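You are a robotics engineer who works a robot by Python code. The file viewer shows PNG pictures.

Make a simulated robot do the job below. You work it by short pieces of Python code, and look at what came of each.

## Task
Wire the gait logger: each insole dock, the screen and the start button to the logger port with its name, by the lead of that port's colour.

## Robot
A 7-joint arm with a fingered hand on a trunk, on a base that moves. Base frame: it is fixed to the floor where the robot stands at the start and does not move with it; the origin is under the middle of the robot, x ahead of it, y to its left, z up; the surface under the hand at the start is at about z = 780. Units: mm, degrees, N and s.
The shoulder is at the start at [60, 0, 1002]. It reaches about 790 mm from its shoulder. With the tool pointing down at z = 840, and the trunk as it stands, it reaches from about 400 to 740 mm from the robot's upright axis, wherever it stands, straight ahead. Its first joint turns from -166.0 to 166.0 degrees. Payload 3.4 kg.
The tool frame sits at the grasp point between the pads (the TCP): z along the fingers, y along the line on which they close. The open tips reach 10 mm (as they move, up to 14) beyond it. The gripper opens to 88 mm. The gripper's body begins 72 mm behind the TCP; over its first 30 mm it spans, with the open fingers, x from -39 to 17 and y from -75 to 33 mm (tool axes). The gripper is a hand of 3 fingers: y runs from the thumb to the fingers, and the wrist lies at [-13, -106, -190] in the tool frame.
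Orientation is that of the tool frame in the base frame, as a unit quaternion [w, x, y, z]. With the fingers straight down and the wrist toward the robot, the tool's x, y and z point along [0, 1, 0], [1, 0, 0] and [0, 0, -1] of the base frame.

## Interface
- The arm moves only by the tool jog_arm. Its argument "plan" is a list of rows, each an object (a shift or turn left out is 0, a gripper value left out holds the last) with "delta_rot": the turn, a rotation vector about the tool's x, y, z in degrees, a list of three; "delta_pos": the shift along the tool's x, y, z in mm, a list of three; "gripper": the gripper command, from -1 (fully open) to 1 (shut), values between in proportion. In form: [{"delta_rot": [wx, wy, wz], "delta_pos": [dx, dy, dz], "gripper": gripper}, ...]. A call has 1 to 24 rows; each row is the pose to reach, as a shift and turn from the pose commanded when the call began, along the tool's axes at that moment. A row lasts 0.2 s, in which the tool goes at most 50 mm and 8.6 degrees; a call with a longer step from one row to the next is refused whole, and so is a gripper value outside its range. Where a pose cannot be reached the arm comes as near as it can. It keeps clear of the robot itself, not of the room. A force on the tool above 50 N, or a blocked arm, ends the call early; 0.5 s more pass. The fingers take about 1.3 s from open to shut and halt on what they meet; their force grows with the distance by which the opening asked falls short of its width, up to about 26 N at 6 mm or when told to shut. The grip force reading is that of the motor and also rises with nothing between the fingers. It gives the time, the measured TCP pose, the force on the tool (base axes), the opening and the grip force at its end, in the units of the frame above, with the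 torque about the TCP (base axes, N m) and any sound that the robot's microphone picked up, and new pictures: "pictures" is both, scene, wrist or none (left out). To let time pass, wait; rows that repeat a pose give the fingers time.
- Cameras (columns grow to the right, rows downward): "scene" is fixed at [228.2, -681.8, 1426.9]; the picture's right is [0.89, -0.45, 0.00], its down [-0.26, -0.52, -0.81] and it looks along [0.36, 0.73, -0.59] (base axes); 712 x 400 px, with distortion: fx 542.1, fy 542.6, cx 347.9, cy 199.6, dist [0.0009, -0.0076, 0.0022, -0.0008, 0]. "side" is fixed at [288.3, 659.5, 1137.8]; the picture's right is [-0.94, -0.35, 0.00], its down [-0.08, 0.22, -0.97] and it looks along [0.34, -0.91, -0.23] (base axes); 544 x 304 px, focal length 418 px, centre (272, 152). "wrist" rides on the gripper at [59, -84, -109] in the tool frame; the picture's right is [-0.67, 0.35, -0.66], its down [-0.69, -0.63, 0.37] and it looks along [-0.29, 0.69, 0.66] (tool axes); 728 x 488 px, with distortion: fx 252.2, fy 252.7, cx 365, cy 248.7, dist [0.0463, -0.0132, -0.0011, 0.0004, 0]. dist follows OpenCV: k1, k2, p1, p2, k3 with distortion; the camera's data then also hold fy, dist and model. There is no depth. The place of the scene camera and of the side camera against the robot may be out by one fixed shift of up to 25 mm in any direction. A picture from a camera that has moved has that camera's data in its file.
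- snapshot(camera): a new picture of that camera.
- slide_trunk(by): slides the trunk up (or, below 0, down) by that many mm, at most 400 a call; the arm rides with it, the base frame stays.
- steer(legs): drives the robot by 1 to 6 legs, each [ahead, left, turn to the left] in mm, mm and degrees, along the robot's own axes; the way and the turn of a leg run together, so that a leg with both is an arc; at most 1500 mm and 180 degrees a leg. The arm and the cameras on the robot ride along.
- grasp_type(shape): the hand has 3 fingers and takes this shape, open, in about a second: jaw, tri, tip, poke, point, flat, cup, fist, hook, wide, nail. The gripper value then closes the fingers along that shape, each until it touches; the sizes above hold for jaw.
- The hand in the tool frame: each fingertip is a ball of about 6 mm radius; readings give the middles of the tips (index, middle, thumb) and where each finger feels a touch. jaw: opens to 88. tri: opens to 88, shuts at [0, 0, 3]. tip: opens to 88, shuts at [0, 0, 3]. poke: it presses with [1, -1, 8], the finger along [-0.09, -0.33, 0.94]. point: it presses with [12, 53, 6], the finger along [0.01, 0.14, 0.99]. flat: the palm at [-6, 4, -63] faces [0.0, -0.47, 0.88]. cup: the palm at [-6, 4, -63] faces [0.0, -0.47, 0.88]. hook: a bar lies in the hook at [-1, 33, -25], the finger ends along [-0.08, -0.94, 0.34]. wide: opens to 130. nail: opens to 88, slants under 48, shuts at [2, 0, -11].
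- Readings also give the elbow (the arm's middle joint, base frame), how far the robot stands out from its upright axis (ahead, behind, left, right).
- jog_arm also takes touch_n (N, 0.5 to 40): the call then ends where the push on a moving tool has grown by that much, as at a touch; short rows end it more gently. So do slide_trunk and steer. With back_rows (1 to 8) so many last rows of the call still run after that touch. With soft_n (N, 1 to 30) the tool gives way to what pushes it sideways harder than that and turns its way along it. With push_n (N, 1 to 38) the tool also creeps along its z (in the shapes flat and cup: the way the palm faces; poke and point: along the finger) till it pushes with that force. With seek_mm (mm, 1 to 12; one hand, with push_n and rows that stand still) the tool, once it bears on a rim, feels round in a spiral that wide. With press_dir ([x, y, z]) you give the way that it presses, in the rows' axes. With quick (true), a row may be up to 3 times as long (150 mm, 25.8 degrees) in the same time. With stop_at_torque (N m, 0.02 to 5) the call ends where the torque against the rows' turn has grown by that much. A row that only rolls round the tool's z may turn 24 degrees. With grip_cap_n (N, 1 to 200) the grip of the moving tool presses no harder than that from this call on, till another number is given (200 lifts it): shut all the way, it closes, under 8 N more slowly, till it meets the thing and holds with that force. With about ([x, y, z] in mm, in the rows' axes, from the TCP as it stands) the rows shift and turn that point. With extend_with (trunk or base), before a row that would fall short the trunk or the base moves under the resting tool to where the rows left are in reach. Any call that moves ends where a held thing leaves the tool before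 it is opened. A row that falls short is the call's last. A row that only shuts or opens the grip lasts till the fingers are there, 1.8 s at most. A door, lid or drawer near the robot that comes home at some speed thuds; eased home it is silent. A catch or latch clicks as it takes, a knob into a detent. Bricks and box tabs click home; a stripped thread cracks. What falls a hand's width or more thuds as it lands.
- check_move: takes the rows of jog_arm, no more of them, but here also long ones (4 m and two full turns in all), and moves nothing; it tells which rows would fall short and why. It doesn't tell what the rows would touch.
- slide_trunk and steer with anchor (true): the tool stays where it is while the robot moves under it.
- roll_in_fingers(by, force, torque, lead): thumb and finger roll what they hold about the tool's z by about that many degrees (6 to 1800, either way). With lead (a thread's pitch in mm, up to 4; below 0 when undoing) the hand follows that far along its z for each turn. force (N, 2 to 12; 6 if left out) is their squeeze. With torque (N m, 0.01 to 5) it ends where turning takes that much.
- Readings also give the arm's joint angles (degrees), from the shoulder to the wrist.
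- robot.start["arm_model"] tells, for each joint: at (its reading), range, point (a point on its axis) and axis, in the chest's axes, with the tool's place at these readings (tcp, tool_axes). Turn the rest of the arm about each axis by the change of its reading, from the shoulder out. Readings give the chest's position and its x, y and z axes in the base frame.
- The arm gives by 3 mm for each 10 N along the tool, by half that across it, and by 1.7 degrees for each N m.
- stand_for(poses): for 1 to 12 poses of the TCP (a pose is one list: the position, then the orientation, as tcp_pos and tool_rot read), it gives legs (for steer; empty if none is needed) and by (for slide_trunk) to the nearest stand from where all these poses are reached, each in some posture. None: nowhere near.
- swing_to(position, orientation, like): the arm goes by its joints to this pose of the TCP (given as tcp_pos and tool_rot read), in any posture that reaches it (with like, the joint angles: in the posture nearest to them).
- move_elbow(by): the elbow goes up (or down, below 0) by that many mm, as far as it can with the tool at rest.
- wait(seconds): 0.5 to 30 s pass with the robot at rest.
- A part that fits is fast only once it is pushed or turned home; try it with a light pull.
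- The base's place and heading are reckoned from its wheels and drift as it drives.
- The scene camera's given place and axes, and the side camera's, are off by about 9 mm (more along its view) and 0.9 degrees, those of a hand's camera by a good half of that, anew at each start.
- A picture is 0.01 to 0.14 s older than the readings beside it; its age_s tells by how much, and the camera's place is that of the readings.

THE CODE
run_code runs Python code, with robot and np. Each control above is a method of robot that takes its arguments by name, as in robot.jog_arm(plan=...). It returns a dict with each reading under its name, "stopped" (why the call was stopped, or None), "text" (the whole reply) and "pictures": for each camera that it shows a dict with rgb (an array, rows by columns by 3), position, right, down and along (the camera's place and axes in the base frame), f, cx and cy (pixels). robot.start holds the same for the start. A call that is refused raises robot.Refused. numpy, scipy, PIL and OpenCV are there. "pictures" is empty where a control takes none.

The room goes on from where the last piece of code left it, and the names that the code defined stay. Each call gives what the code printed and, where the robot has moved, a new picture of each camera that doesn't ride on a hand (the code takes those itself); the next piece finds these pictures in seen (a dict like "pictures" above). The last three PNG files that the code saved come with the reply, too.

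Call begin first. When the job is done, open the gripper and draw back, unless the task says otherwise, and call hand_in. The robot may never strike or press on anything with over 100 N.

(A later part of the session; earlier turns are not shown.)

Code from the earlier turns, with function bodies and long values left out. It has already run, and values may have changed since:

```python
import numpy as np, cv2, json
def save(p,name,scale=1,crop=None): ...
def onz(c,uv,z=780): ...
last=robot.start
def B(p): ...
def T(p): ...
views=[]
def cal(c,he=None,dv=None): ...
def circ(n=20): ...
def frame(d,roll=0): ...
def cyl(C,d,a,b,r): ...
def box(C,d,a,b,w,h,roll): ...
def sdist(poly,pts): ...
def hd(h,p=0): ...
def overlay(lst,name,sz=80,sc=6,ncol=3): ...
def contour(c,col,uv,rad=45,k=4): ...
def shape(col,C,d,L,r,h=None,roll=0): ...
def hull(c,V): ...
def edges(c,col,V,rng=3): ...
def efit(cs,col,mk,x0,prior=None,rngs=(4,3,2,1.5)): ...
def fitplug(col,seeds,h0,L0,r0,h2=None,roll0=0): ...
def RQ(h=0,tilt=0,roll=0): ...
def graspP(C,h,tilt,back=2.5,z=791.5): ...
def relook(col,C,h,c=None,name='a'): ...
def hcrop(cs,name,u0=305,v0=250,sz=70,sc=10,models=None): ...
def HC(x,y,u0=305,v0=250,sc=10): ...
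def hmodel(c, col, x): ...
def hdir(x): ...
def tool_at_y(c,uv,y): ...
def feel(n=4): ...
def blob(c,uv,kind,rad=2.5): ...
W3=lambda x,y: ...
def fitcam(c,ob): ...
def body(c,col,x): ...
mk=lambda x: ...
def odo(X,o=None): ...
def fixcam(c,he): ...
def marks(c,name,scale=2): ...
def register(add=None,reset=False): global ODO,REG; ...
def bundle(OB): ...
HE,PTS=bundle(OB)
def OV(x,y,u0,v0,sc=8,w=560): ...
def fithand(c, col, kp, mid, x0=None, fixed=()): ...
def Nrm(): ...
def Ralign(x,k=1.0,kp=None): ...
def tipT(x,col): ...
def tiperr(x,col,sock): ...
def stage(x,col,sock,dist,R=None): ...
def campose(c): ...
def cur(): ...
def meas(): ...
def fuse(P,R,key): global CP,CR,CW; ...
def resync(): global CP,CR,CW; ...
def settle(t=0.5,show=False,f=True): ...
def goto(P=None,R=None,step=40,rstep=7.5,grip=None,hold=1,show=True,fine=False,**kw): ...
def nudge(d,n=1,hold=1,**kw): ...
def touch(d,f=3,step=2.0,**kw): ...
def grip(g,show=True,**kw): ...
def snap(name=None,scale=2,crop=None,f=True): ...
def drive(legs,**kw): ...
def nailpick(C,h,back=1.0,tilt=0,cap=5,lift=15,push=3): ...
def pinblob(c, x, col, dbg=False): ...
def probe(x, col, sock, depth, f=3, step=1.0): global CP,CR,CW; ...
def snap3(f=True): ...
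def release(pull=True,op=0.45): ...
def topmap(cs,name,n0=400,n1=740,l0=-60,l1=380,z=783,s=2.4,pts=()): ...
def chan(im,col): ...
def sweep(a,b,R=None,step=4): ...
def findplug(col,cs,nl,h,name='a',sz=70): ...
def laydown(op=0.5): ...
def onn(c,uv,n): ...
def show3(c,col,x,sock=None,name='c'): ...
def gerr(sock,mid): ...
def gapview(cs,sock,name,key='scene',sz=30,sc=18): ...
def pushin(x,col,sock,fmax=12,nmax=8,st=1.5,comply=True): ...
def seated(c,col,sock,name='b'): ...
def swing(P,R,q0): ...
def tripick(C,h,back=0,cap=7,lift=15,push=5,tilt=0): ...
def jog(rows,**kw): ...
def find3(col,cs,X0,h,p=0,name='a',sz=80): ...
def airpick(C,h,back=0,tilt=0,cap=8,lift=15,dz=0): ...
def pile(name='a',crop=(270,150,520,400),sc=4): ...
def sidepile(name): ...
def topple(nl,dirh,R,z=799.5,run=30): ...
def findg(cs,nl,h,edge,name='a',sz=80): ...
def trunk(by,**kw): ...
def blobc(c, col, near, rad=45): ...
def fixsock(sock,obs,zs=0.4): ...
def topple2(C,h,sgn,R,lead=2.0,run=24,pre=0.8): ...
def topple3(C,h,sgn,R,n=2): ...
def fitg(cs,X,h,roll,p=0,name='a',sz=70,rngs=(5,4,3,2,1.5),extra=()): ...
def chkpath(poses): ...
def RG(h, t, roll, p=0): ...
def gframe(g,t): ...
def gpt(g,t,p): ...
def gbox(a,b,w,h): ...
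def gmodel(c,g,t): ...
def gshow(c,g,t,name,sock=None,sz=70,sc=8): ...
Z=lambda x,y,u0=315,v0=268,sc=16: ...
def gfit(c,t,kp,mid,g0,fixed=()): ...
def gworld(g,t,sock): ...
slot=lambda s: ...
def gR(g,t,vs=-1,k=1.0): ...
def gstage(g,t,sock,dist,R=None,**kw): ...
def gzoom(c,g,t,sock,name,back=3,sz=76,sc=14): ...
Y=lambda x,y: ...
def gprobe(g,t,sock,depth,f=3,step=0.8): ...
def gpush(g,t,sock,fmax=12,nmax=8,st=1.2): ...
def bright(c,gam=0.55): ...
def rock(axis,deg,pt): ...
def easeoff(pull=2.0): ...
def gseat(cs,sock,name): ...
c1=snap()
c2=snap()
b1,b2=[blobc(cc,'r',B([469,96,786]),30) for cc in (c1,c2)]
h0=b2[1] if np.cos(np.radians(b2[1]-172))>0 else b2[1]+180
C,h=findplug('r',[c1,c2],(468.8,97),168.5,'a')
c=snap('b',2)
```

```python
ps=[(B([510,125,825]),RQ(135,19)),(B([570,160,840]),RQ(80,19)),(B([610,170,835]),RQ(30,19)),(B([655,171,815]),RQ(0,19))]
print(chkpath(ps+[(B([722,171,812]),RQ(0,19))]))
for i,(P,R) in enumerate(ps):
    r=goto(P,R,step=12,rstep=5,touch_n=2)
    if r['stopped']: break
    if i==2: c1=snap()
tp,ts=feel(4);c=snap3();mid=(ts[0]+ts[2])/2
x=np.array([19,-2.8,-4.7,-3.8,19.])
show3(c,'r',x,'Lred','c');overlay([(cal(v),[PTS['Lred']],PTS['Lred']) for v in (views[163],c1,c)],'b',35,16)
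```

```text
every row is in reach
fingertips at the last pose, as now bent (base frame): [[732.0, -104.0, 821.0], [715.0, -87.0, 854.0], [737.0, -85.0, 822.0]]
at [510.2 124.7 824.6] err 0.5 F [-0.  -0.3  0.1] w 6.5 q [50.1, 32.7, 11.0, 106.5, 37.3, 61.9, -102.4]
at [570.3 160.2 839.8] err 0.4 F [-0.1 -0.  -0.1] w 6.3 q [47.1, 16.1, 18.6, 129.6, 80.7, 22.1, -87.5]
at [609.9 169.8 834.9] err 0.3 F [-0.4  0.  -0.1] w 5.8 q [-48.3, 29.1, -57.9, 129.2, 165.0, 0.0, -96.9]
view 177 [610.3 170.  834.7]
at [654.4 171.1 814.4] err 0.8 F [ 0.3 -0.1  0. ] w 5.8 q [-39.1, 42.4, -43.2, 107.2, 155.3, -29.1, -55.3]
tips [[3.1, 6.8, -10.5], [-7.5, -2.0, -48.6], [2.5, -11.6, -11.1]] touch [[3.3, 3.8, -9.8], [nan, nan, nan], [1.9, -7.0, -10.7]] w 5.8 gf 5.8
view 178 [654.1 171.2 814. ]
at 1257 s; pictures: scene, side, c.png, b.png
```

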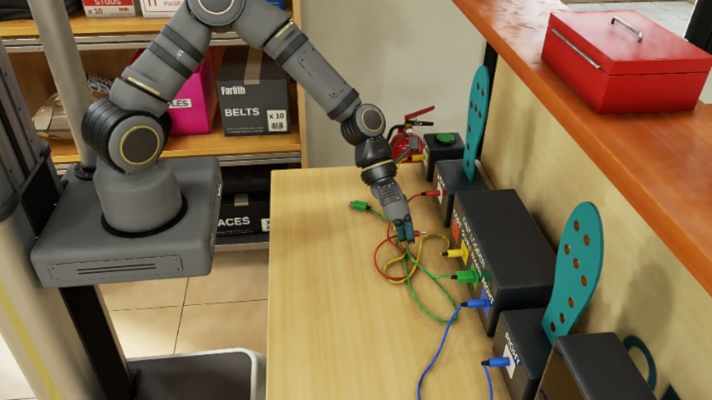

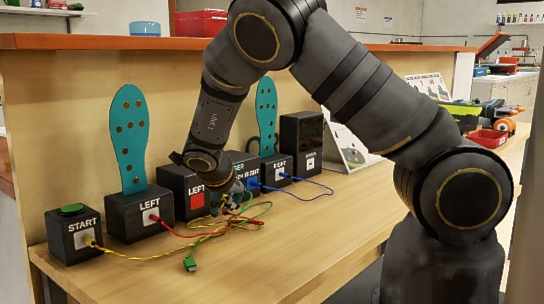

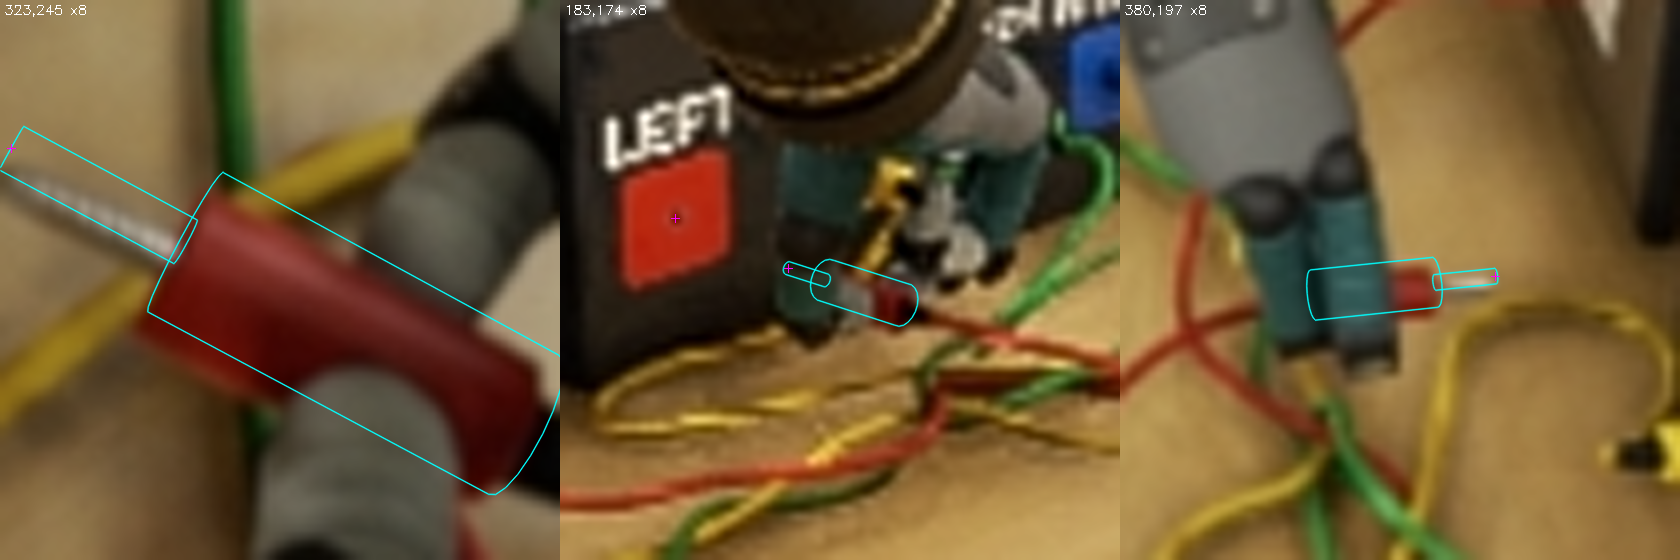

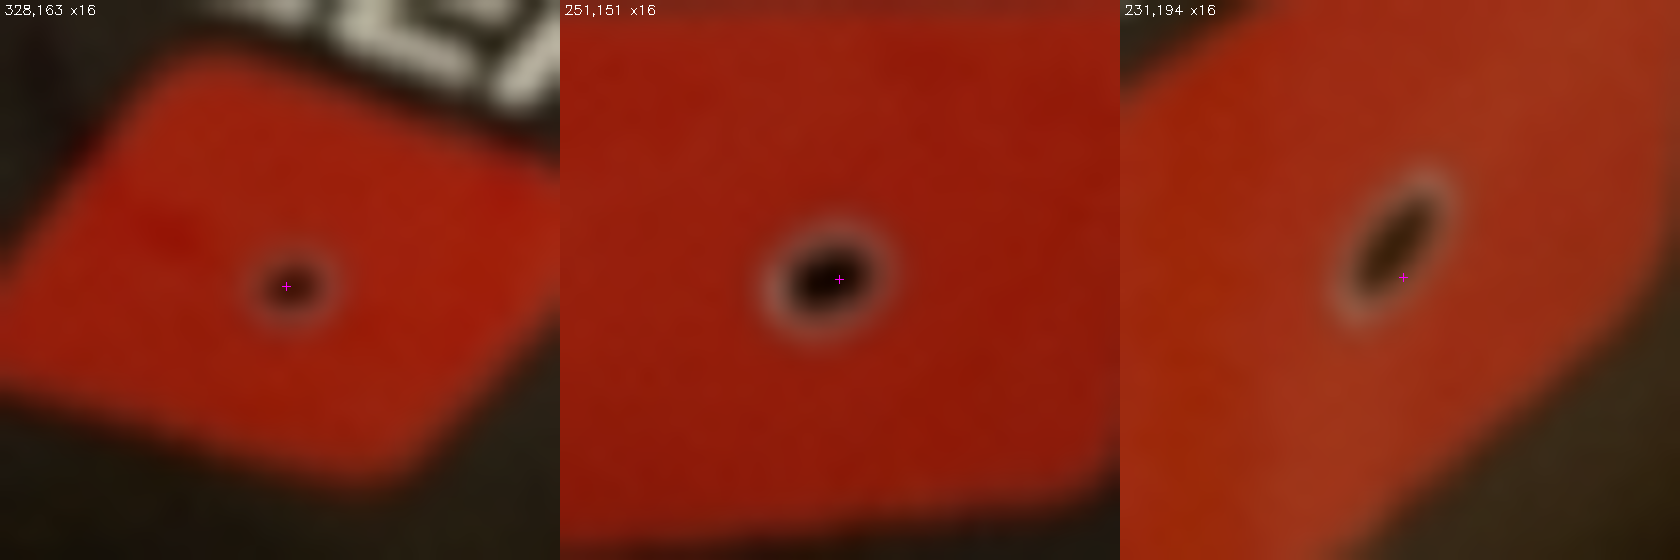

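```python
fixsock('Lred',[(163,OV(293,286,328,163,16)),(177,OV(827,281,251,151,16)),(178,OV(1394,247,231,194,16))])
x=fithand(c,'r',[(14,OV(0,181,323,245),.6),(0,OV(172,263,323,245),.5),(-28,OV(510,428,323,245),1.0)],mid,x,fixed=[('scene',14,OV(374,287,380,197))])
stage(x,'r','Lred',12,Ralign(x,0.7,0.95))
tp,ts=feel(3);c=snap3();tiperr(x,'r','Lred');print(last['joint angles'],T(last['mean force']),'camera',T(c['position']))
overlay([(cc,hmodel(c,'r',x)+[PTS['Lred']],c['P']+c['R']@[17,-2,-6]) for cc in(cal(c),c['side'],c['scene'])],'c',70,8)
overlay([(bright(c[k]),[PTS['Lred'],c['P']+c['R']@tipT(x,'r')],PTS['Lred']-Nrm()*8) for k in('side','scene')],'a',36,20)
```

```text
Lred [735.6 171.4 825. ] -> [736.4 170.9 824.9] [-0.2 -0.5  0.9 -0.8 -0.1  0.8]
pose [18.1 -3.1 -2.5 -4.9 23.1] tip [31.  -4.2  3. ] res [-0.7 -0.5  0.3 -0.4  1.4 -0.4 -0.3 -0.2 -0.7  1.6 -0.8  2.3]
tip-hole [-11.6   0.    0.6] axis yaw,pitch [ 1.2 -1.2]
tip-hole [-11.8  -0.    0.1] axis yaw,pitch [ 1.2 -1.2]
tips [[3.0, 7.1, -10.3], [-7.5, -2.0, -48.6], [3.5, -11.5, -12.0]] touch [[3.0, 4.3, -10.0], [nan, nan, nan], [2.2, -7.2, -10.7]] w 6.3 gf 6.0
view 179 [694.3 168.6 816.5]
tip-hole [-12.    0.1   0.3] axis yaw,pitch [ 1.2 -1.2]
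[-26.8, 43.9, -31.0, 96.3, 146.8, -35.3, -47.0] [0.2 0.3 0.5] camera [713.  250.4 941.4]
at 1263 s; pictures: scene, side, c.png, a.png
```

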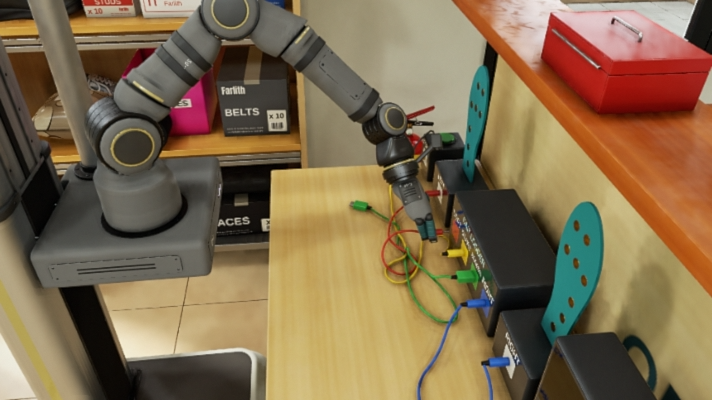

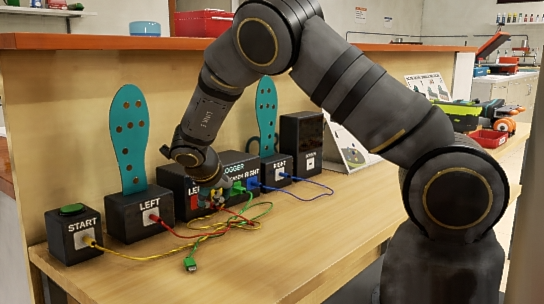

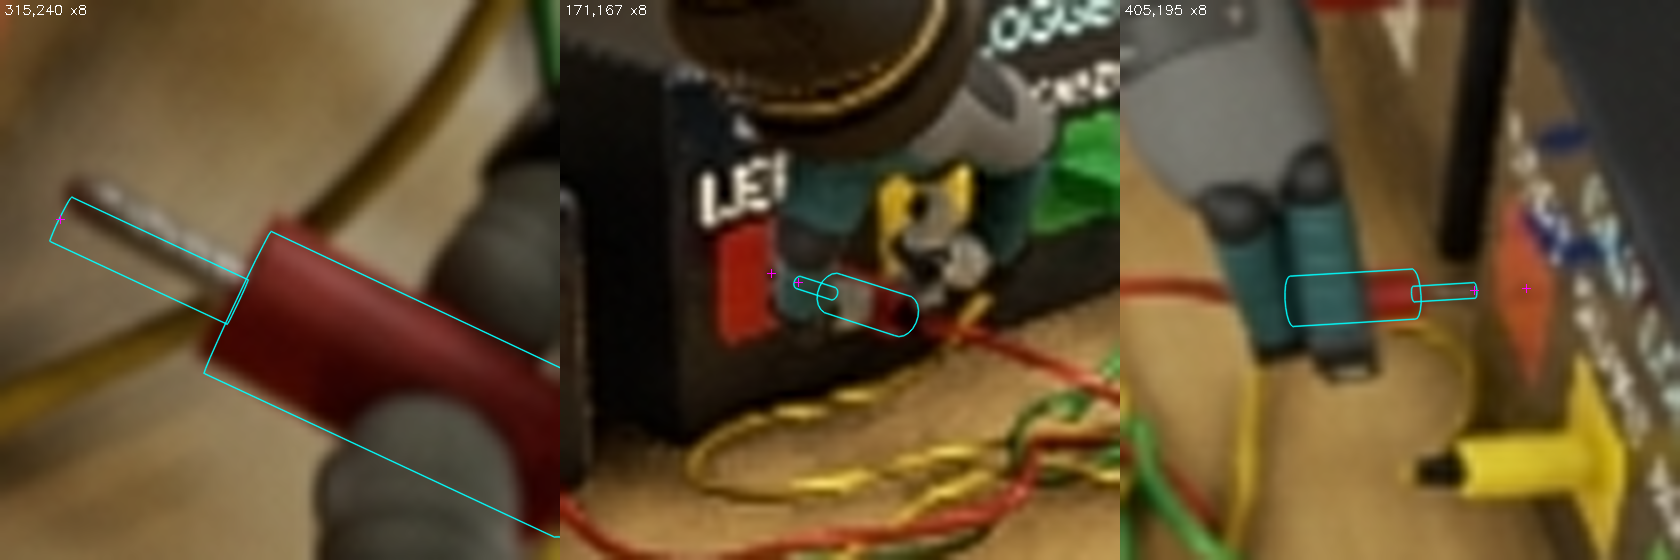

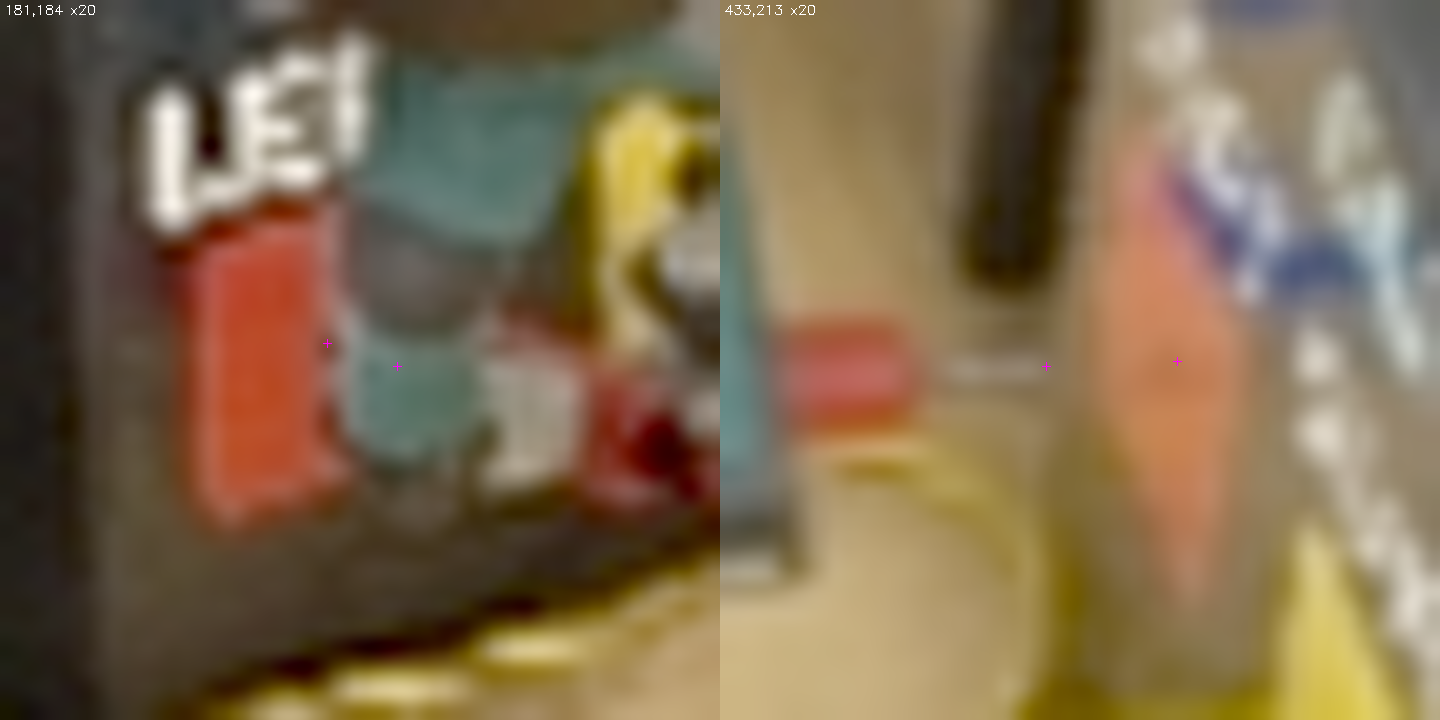

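```python
x=fithand(c,'r',[(14,OV(72,188,315,240),.4),(0,OV(236,288,315,240),.5)],(ts[0]+ts[2])/2,x,fixed=[('scene',0,OV(295,293,405,195))])
stage(x,'r','Lred',7)
tp,ts=feel(3);c=snap3();tiperr(x,'r','Lred')
overlay([(cc,hmodel(c,'r',x)+[PTS['Lred']],c['P']+c['R']@[17,-2,-6]) for cc in(bright(cal(c)),c['side'],c['scene'])],'c',70,8)
```

```text
pose [18.9 -2.3 -3.4 -2.3 20.4] tip [32.  -2.9  1.5] res [-0.7  0.4  1.4 -1.3  0.2 -0.2 -0.7  1.4 -0.4  2. ]
tip-hole [-7.1 -0.2 -0.1] axis yaw,pitch [-1.2  1.5]
tips [[2.9, 7.3, -10.2], [-7.5, -2.0, -48.6], [2.2, -11.7, -12.9]] touch [[2.8, 4.1, -10.5], [nan, nan, nan], [1.9, -7.7, -10.9]] w 6.2 gf 5.6
view 180 [698.9 169.6 814.1]
tip-hole [-7.1 -0.3 -0.2] axis yaw,pitch [-1.2  1.5]
at 1266 s; pictures: scene, side, c.png
```

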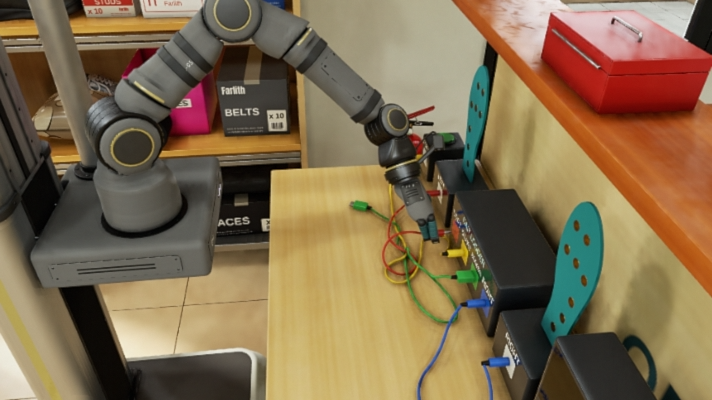

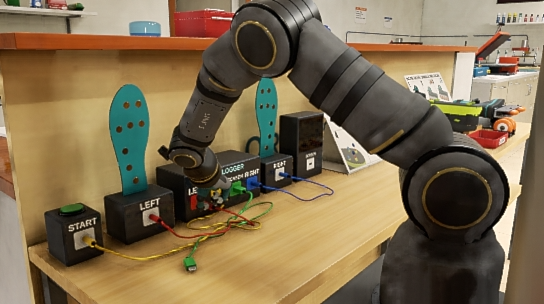

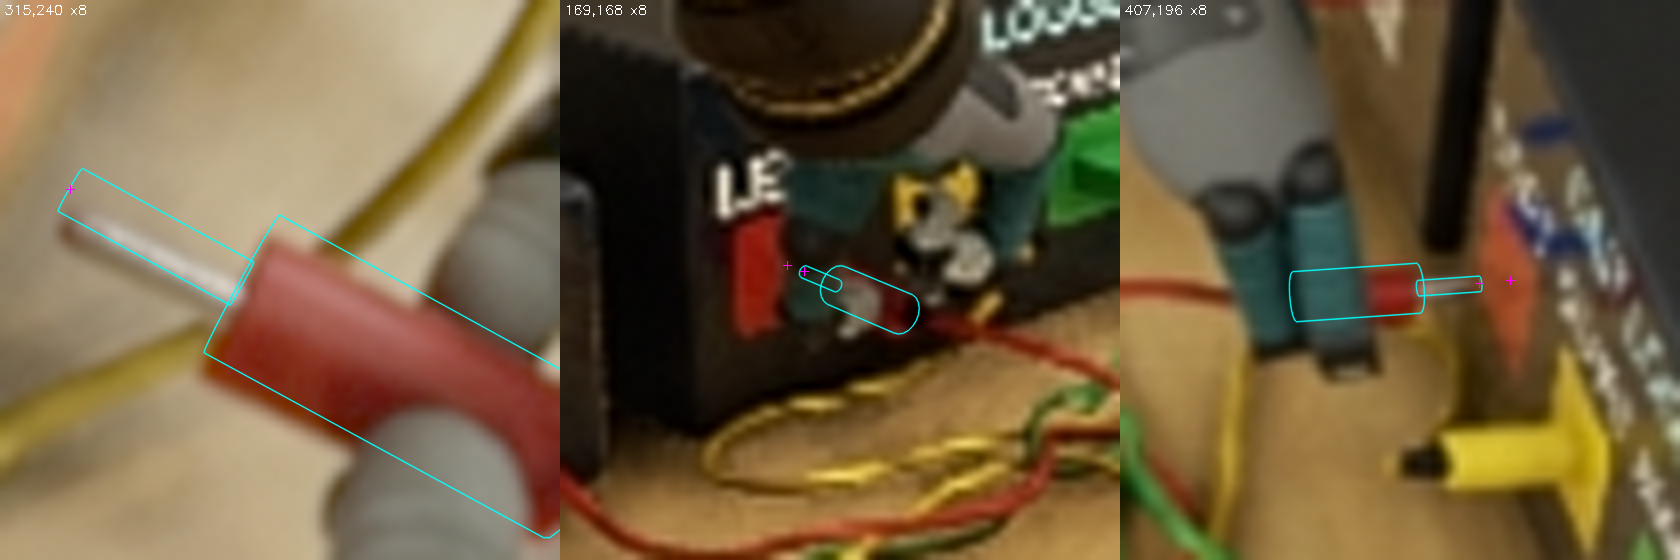

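```python
x2=fithand(c,'r',[(14,OV(62,228,315,240),.4),(0,OV(232,309,315,240),.5)],(ts[0]+ts[2])/2,x,fixed=[('scene',0,OV(298,293,407,196))])
x=0.7*x2+0.3*x
stage(x,'r','Lred',4.5);print(last['fingertips'])
r=probe(x,'r','Lred',8)
c=snap3(False)
overlay([(cc,hmodel(c,'r',x)+[PTS['Lred']],c['P']+c['R']@[17,-2,-6]) for cc in(bright(cal(c)),c['side'],c['scene'])],'c',70,8)
overlay([(bright(c[k]),[PTS['Lred']],PTS['Lred']-Nrm()*8) for k in('side','scene')],'a',36,20)
```

```text
pose [17.8 -2.8 -1.8 -3.2 28.2] tip [30.1 -3.5  4.9] res [-0.7  0.2  1.1 -1.  -0.6 -0.  -0.6  1.  -0.5  2.8]
tip-hole [-4.7  0.1  0.2] axis yaw,pitch [-0.6 -3.9]
[[2.9, 7.3, -10.2], [-7.5, -2.0, -48.6], [2.2, -11.7, -12.9]]
touch [710.6 168.  816.4] F [ 0.2  0.8 -0.7] stop stopped in row 12: the force on the tool changed by as much 
tip depth [ 2.8 -0.8  0.6] F [ 0.2  1.1 -0. ] [[2.5, 6.9, -10.4], [-8.0, -1.8, -49.7], [2.2, -11.7, -12.9]] [[2.4, 3.4, -9.7], None, [3.0, -8.4, -10.3]] 5.8
view 181 [709.8 168.6 817.2]
at 1271 s; pictures: scene, side, c.png, a.png
```

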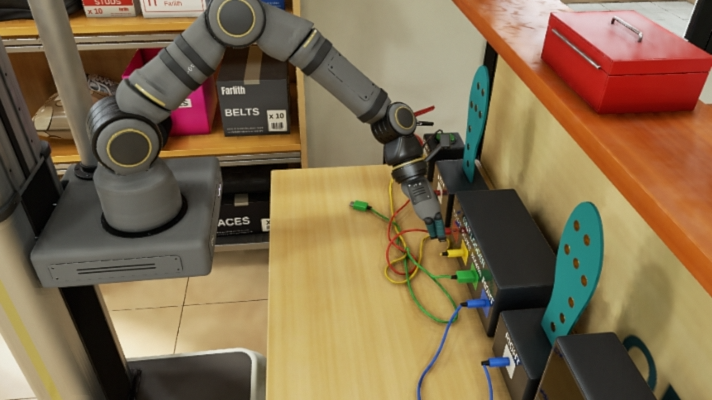

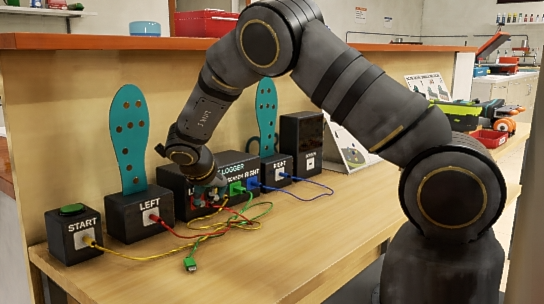

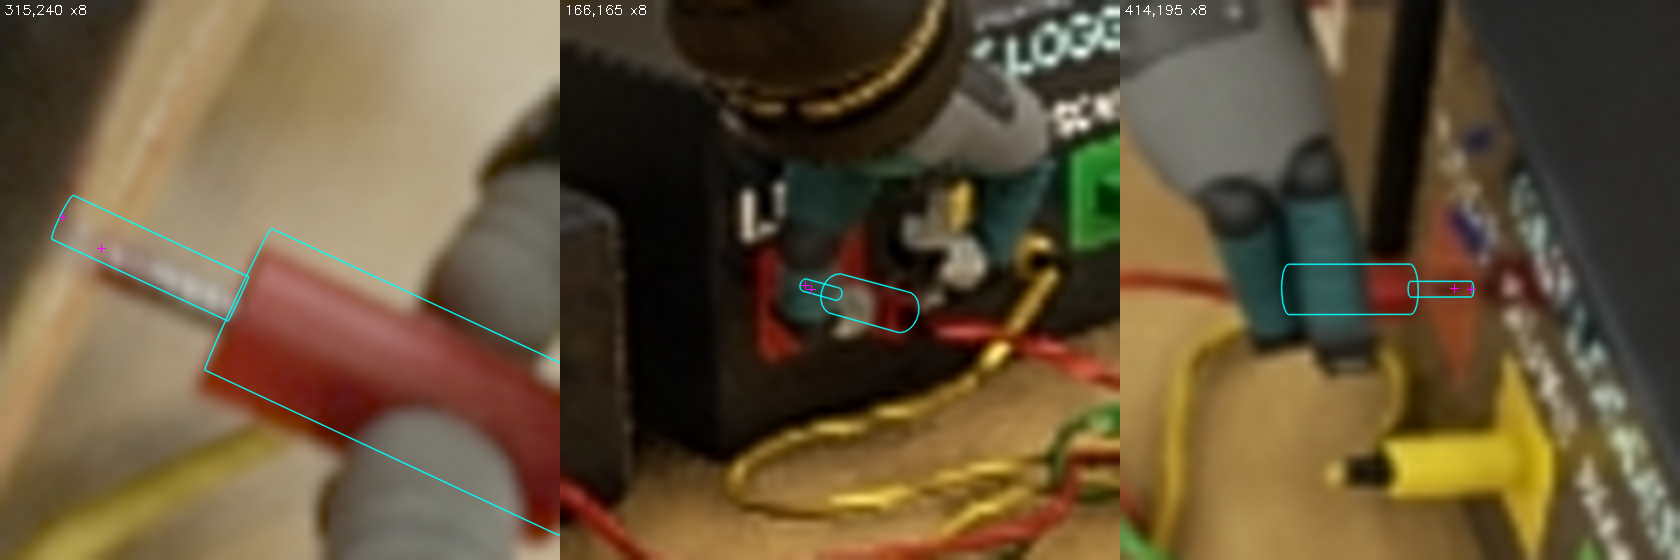

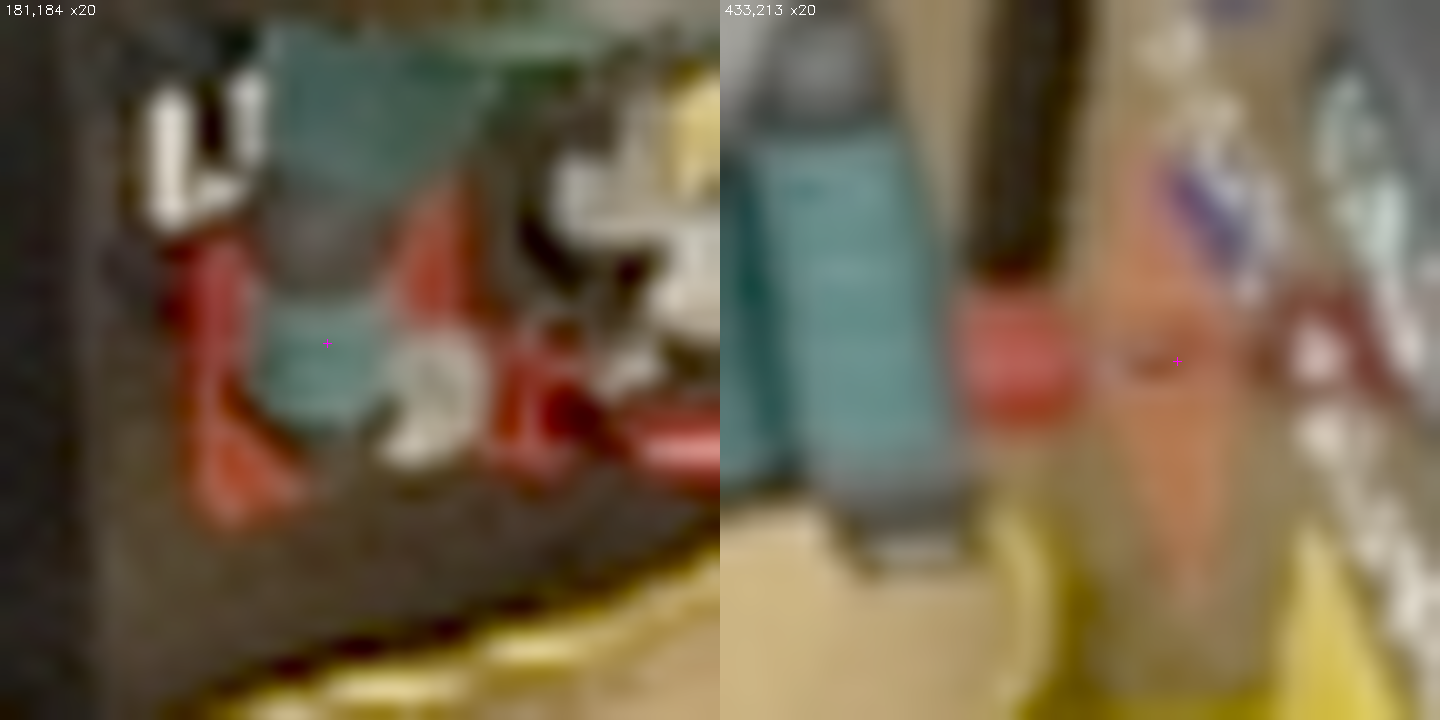

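```python
resync();tp,ts=feel(4);mid=(ts[0]+ts[2])/2
e=gerr('Lred',mid)
nudge([0.5,-e[1]*0.7,-e[2]*0.6],2,1);settle();print(T(last['mean force']));e=gerr('Lred',mid)
ok=pushin(x,'r','Lred',4,4,1.2);c1=snap3(False)
grip(1,grip_cap_n=20)
ok=pushin(x,'r','Lred',7,3,1.2);c=snap3(False)
overlay([(bright(cal(v)),[PTS['Lred']],v['P']+v['R']@[17,-2,-6]) for v in(c1,c)]+[(bright(c['scene']),[],PTS['Lred'])],'c',70,8)
```

```text
tips [[2.5, 6.9, -10.4], [-8.0, -1.8, -49.7], [2.2, -11.7, -12.9]] touch [[3.1, 3.3, -9.8], [nan, nan, nan], [2.7, -8.2, -10.1]] w 5.8 gf 5.8
grasp-axis [-28.    0.1   3. ]
[-1.   0.4  0. ]
grasp-axis [-27.7  -0.4   0.7]
depth [ 3.3 -2.  -1.9] cmd 4.4 F [-2.6  0.1 -0.3] Tq [0.0, -0.04, -0.01] [5.1, 6.8, -10.4] [2.6, -12.2, -11.8] 5.9 13.3
depth [ 4.9 -0.  -2.1] cmd 5.6 F [-3.8  0.4 -0. ] Tq [-0.04, -0.01, 0.05] [3.8, 7.6, -9.9] [2.1, -12.0, -11.9] 5.1 12.8
depth [ 6.9 -1.2 -2.3] cmd 6.8 F [-3.   0.4 -0.5] Tq [-0.01, -0.03, 0.01] [3.8, 7.6, -9.9] [2.1, -12.0, -11.9] 5.4 12.8
depth [ 8.3 -1.2 -0.3] cmd 8.0 F [-4.2  0.  -0.8] Tq [0.01, -0.06, 0.02] [3.8, 7.6, -9.9] [2.1, -12.0, -11.9] 5.5 13.2
view 182 [714.5 168.5 815.9]
grip 5.2 20.0 None
depth [ 8.6  0.5 -0.6] cmd 9.2 F [-5.2  1.4 -0.5] Tq [-0.05, -0.04, 0.06] [3.7, 7.2, -9.7] [2.5, -10.4, -11.5] 4.6 20.3
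depth [ 8.8  0.4 -0.6] cmd 10.4 F [-5.8  1.6  0.2] Tq [0.01, -0.05, 0.05] [3.7, 7.2, -9.7] [2.5, -10.4, -11.5] 4.6 20.3
depth [10.3 -0.6  1.5] cmd 11.6 F [-8.2  1.8 -0.4] Tq [-0.03, -0.04, 0.02] [3.7, 7.2, -9.7] [2.5, -10.4, -11.5] 4.6 20.0
view 183 [716.  168.5 817.9]
at 1282 s; pictures: scene, side, c.png
```

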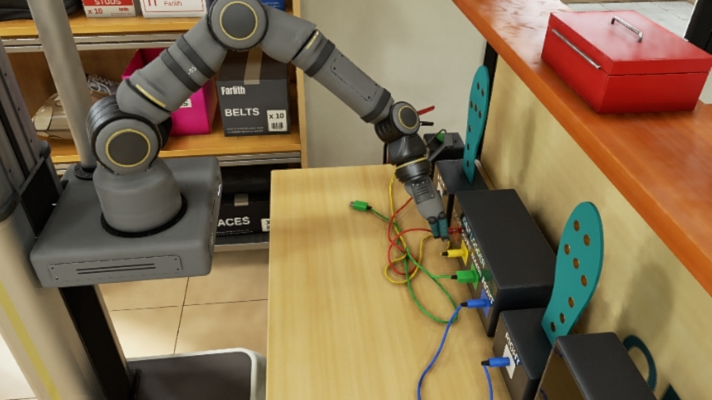

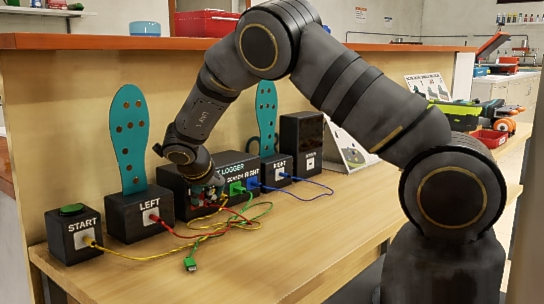

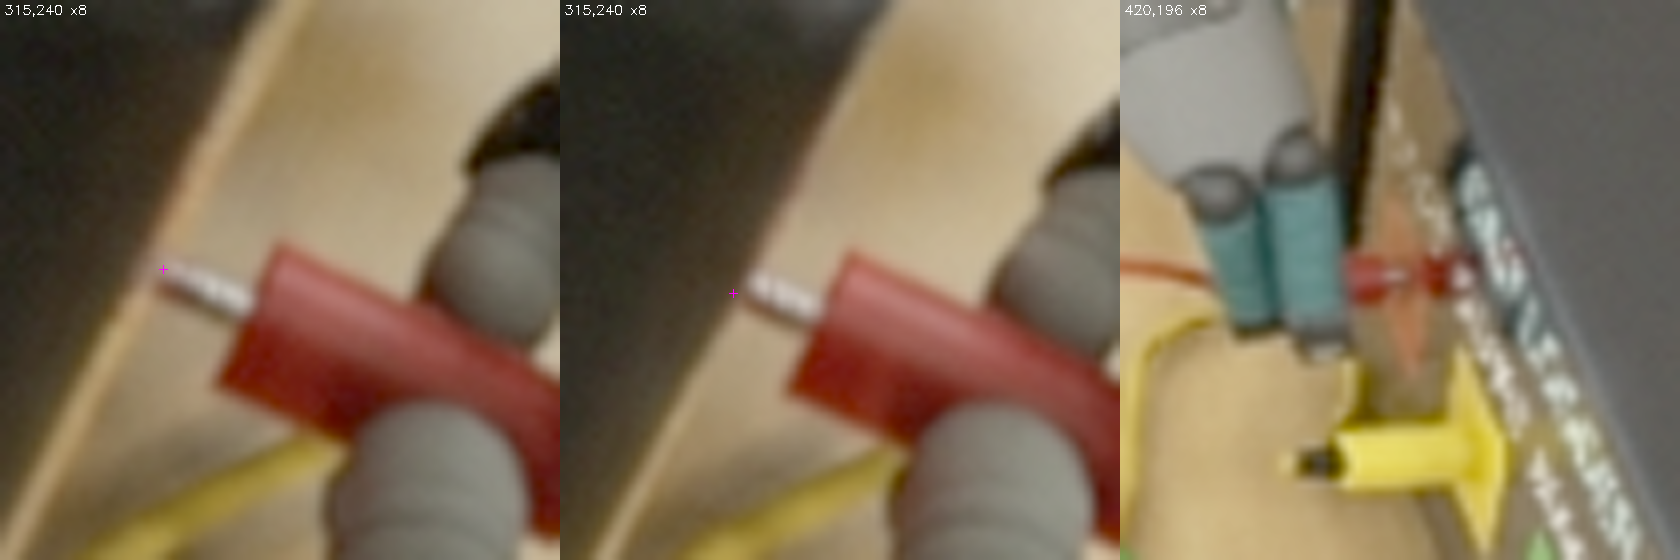

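```python
ok=pushin(x,'r','Lred',17,10,1.3);print(ok,last.get('heard'))
c1=snap3(False)
if ok: pushin(x,'r','Lred',14.5,4,1.0)
c=snap3(False);print(T(c['position']))
overlay([(bright(cal(v)),[PTS['Lred']],v['P']+v['R']@[17,-2,-6]) for v in(c1,c)]+[(bright(c['scene']),[],PTS['Lred'])],'c',70,8)
```

```text
depth [10.6  0.6 -0.8] cmd 12.9 F [-9.7  1.1 -0.1] Tq [0.03, -0.11, 0.04] [3.7, 7.2, -9.7] [2.5, -10.4, -11.5] 4.6 20.0
depth [11.   0.8 -0.7] cmd 14.2 F [-10.5  -0.   -0.5] Tq [0.01, -0.08, 0.01] [3.7, 7.2, -9.7] [2.5, -10.4, -11.5] 4.6 20.0
depth [13.3  0.5 -0.5] cmd 15.5 F [-12.    1.    0.3] Tq [0.01, -0.1, 0.05] [3.7, 7.2, -9.7] [2.5, -10.4, -11.5] 4.6 20.1
depth [14.1  1.  -0.4] cmd 16.8 F [-9.   0.6  0.3] Tq [-0.01, -0.09, 0.02] [3.7, 7.2, -9.7] [2.5, -10.4, -11.5] 4.6 20.0
SOUND heard snap
depth [14.8  0.7 -1. ] cmd 18.1 F [-8.9  0.4  0.7] Tq [0.03, -0.06, 0.03] [3.7, 7.2, -9.7] [2.5, -10.4, -11.5] 4.6 19.7
True snap
view 184 [721.3 171.  815.9]
depth [16.3 -0.1 -0.4] cmd 19.1 F [-10.2   0.7   0. ] Tq [-0.0, -0.13, 0.03] [3.7, 7.2, -9.7] [2.5, -10.4, -11.5] 4.6 20.4
depth [16.6 -0.1 -0.6] cmd 20.1 F [-13.6  -0.2   0.6] Tq [0.04, -0.14, 0.02] [3.7, 7.2, -9.7] [2.5, -10.4, -11.5] 4.7 20.2
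depth [16.6 -0.1 -0.6] cmd 21.1 F [-14.2   0.1   0.9] Tq [0.02, -0.15, 0.03] [3.7, 7.2, -9.7] [2.5, -10.4, -11.5] 4.7 19.7
depth [16.7  0.8 -0.3] cmd 22.1 F [-16.6   0.2  -0.5] Tq [-0.04, -0.18, 0.06] [3.7, 7.2, -9.7] [0.9, -11.1, -11.5] 4.7 20.0
view 185 [723.1 169.9 815.9]
[741.9 251.8 940.8]
at 1289 s; pictures: scene, side, c.png
```

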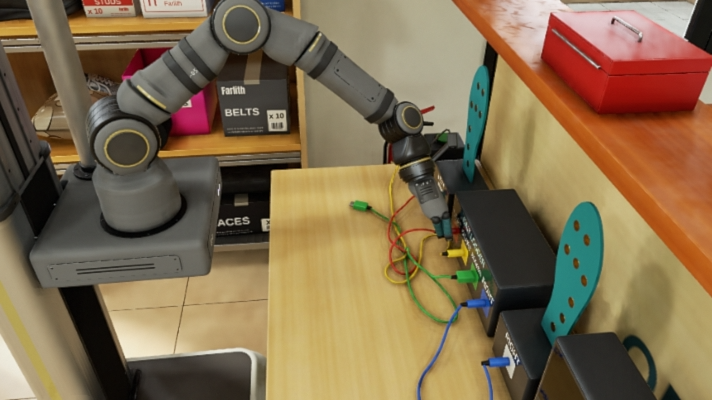

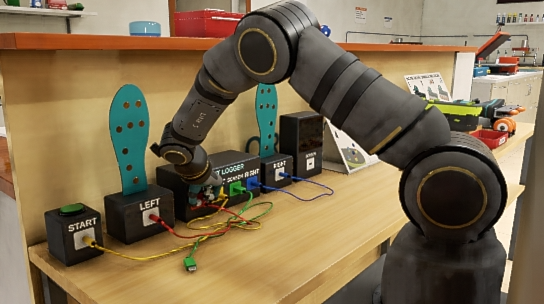

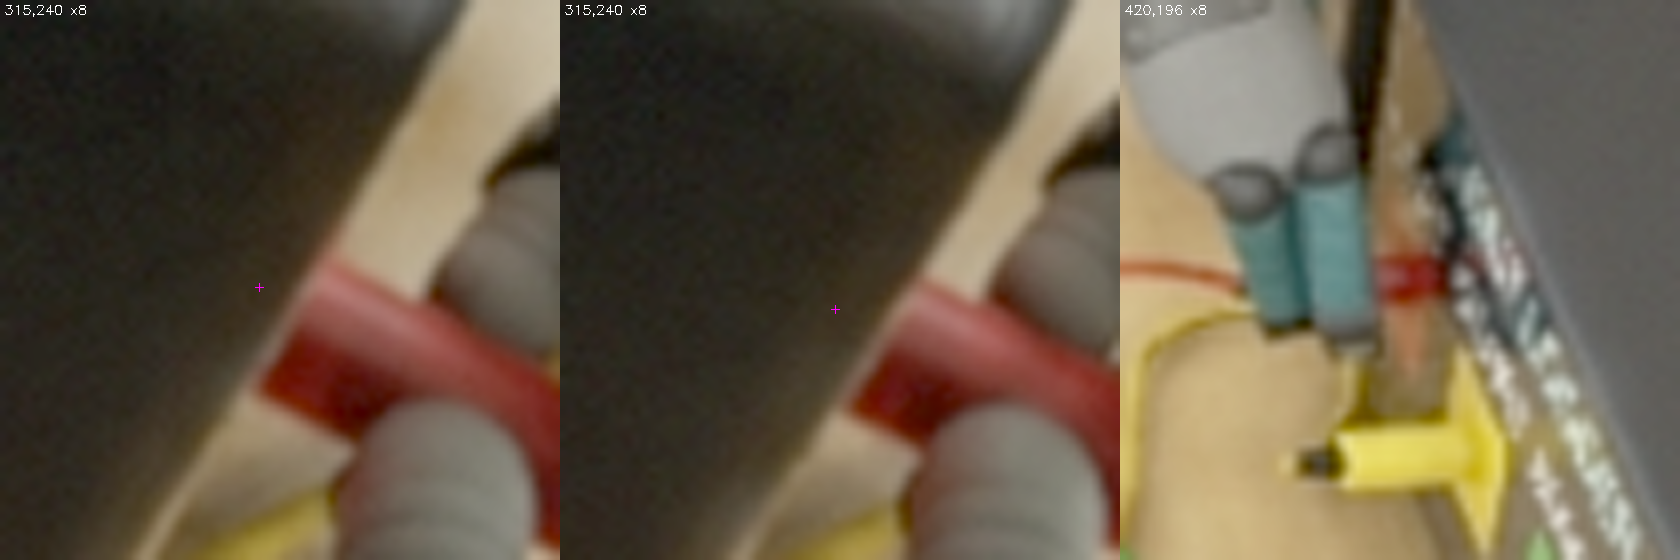

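```python
release(op=0.55)
goto(B([630,170,885]),RQ(20,12),step=25)
c=snap3();seated(c,'r','Lred','b')
goto(B([580,170,905]),RQ(55,-5,20),step=25);c1=snap('a',2)
goto(B([585,100,905]),RQ(55,-5,20),step=25);c2=snap()
topmap([cal(c1),cal(c2)],'c',480,745,-20,380,783,2.1)
```

```text
ease F [-12.   -0.3   1. ] [722.6 170.3 816.4]
ease F [-6.6  0.1  1.6] [721.8 169.8 815.3]
ease F [-4.6  0.1  0.2] [721.4 169.8 815.4]
ease F [-1.8 -0.1  1.9] [720.2 170.6 815.5]
ease F [-0.9 -0.4  0.7] [720.  170.8 815.6]
ease F [ 0.7 -1.2  0.4] [720.  171.9 814.4]
ease F [ 3.6 -2.4  0.8] [720.5 170.7 814.9]
grip 20.9 0.1 None
None [-0.4 -0.   0.2]
at [630.6 170.1 884.9] err 0.6 F [0.2 0.3 0.1] w 20.6 q [-18.3, 17.3, -21.1, 115.1, 132.6, -34.0, -69.4]
view 186 [630.4 170.3 884.7]
at [579.3 169.7 905.4] err 0.8 F [ 0.2 -0.2 -0.4] w 20.6 q [10.4, 12.6, 0.2, 108.9, 165.0, -45.4, -148.1]
view 187 [578.9 169.2 905.6]
at [584.9  99.8 905.4] err 0.5 F [ 0.2 -0.3  0.1] w 20.6 q [26.8, 17.9, 8.0, 102.0, 165.0, -46.1, -157.6]
view 188 [584.8  99.8 905.5]
at 1308 s; pictures: scene, side, b.png, a.png, c.png
```

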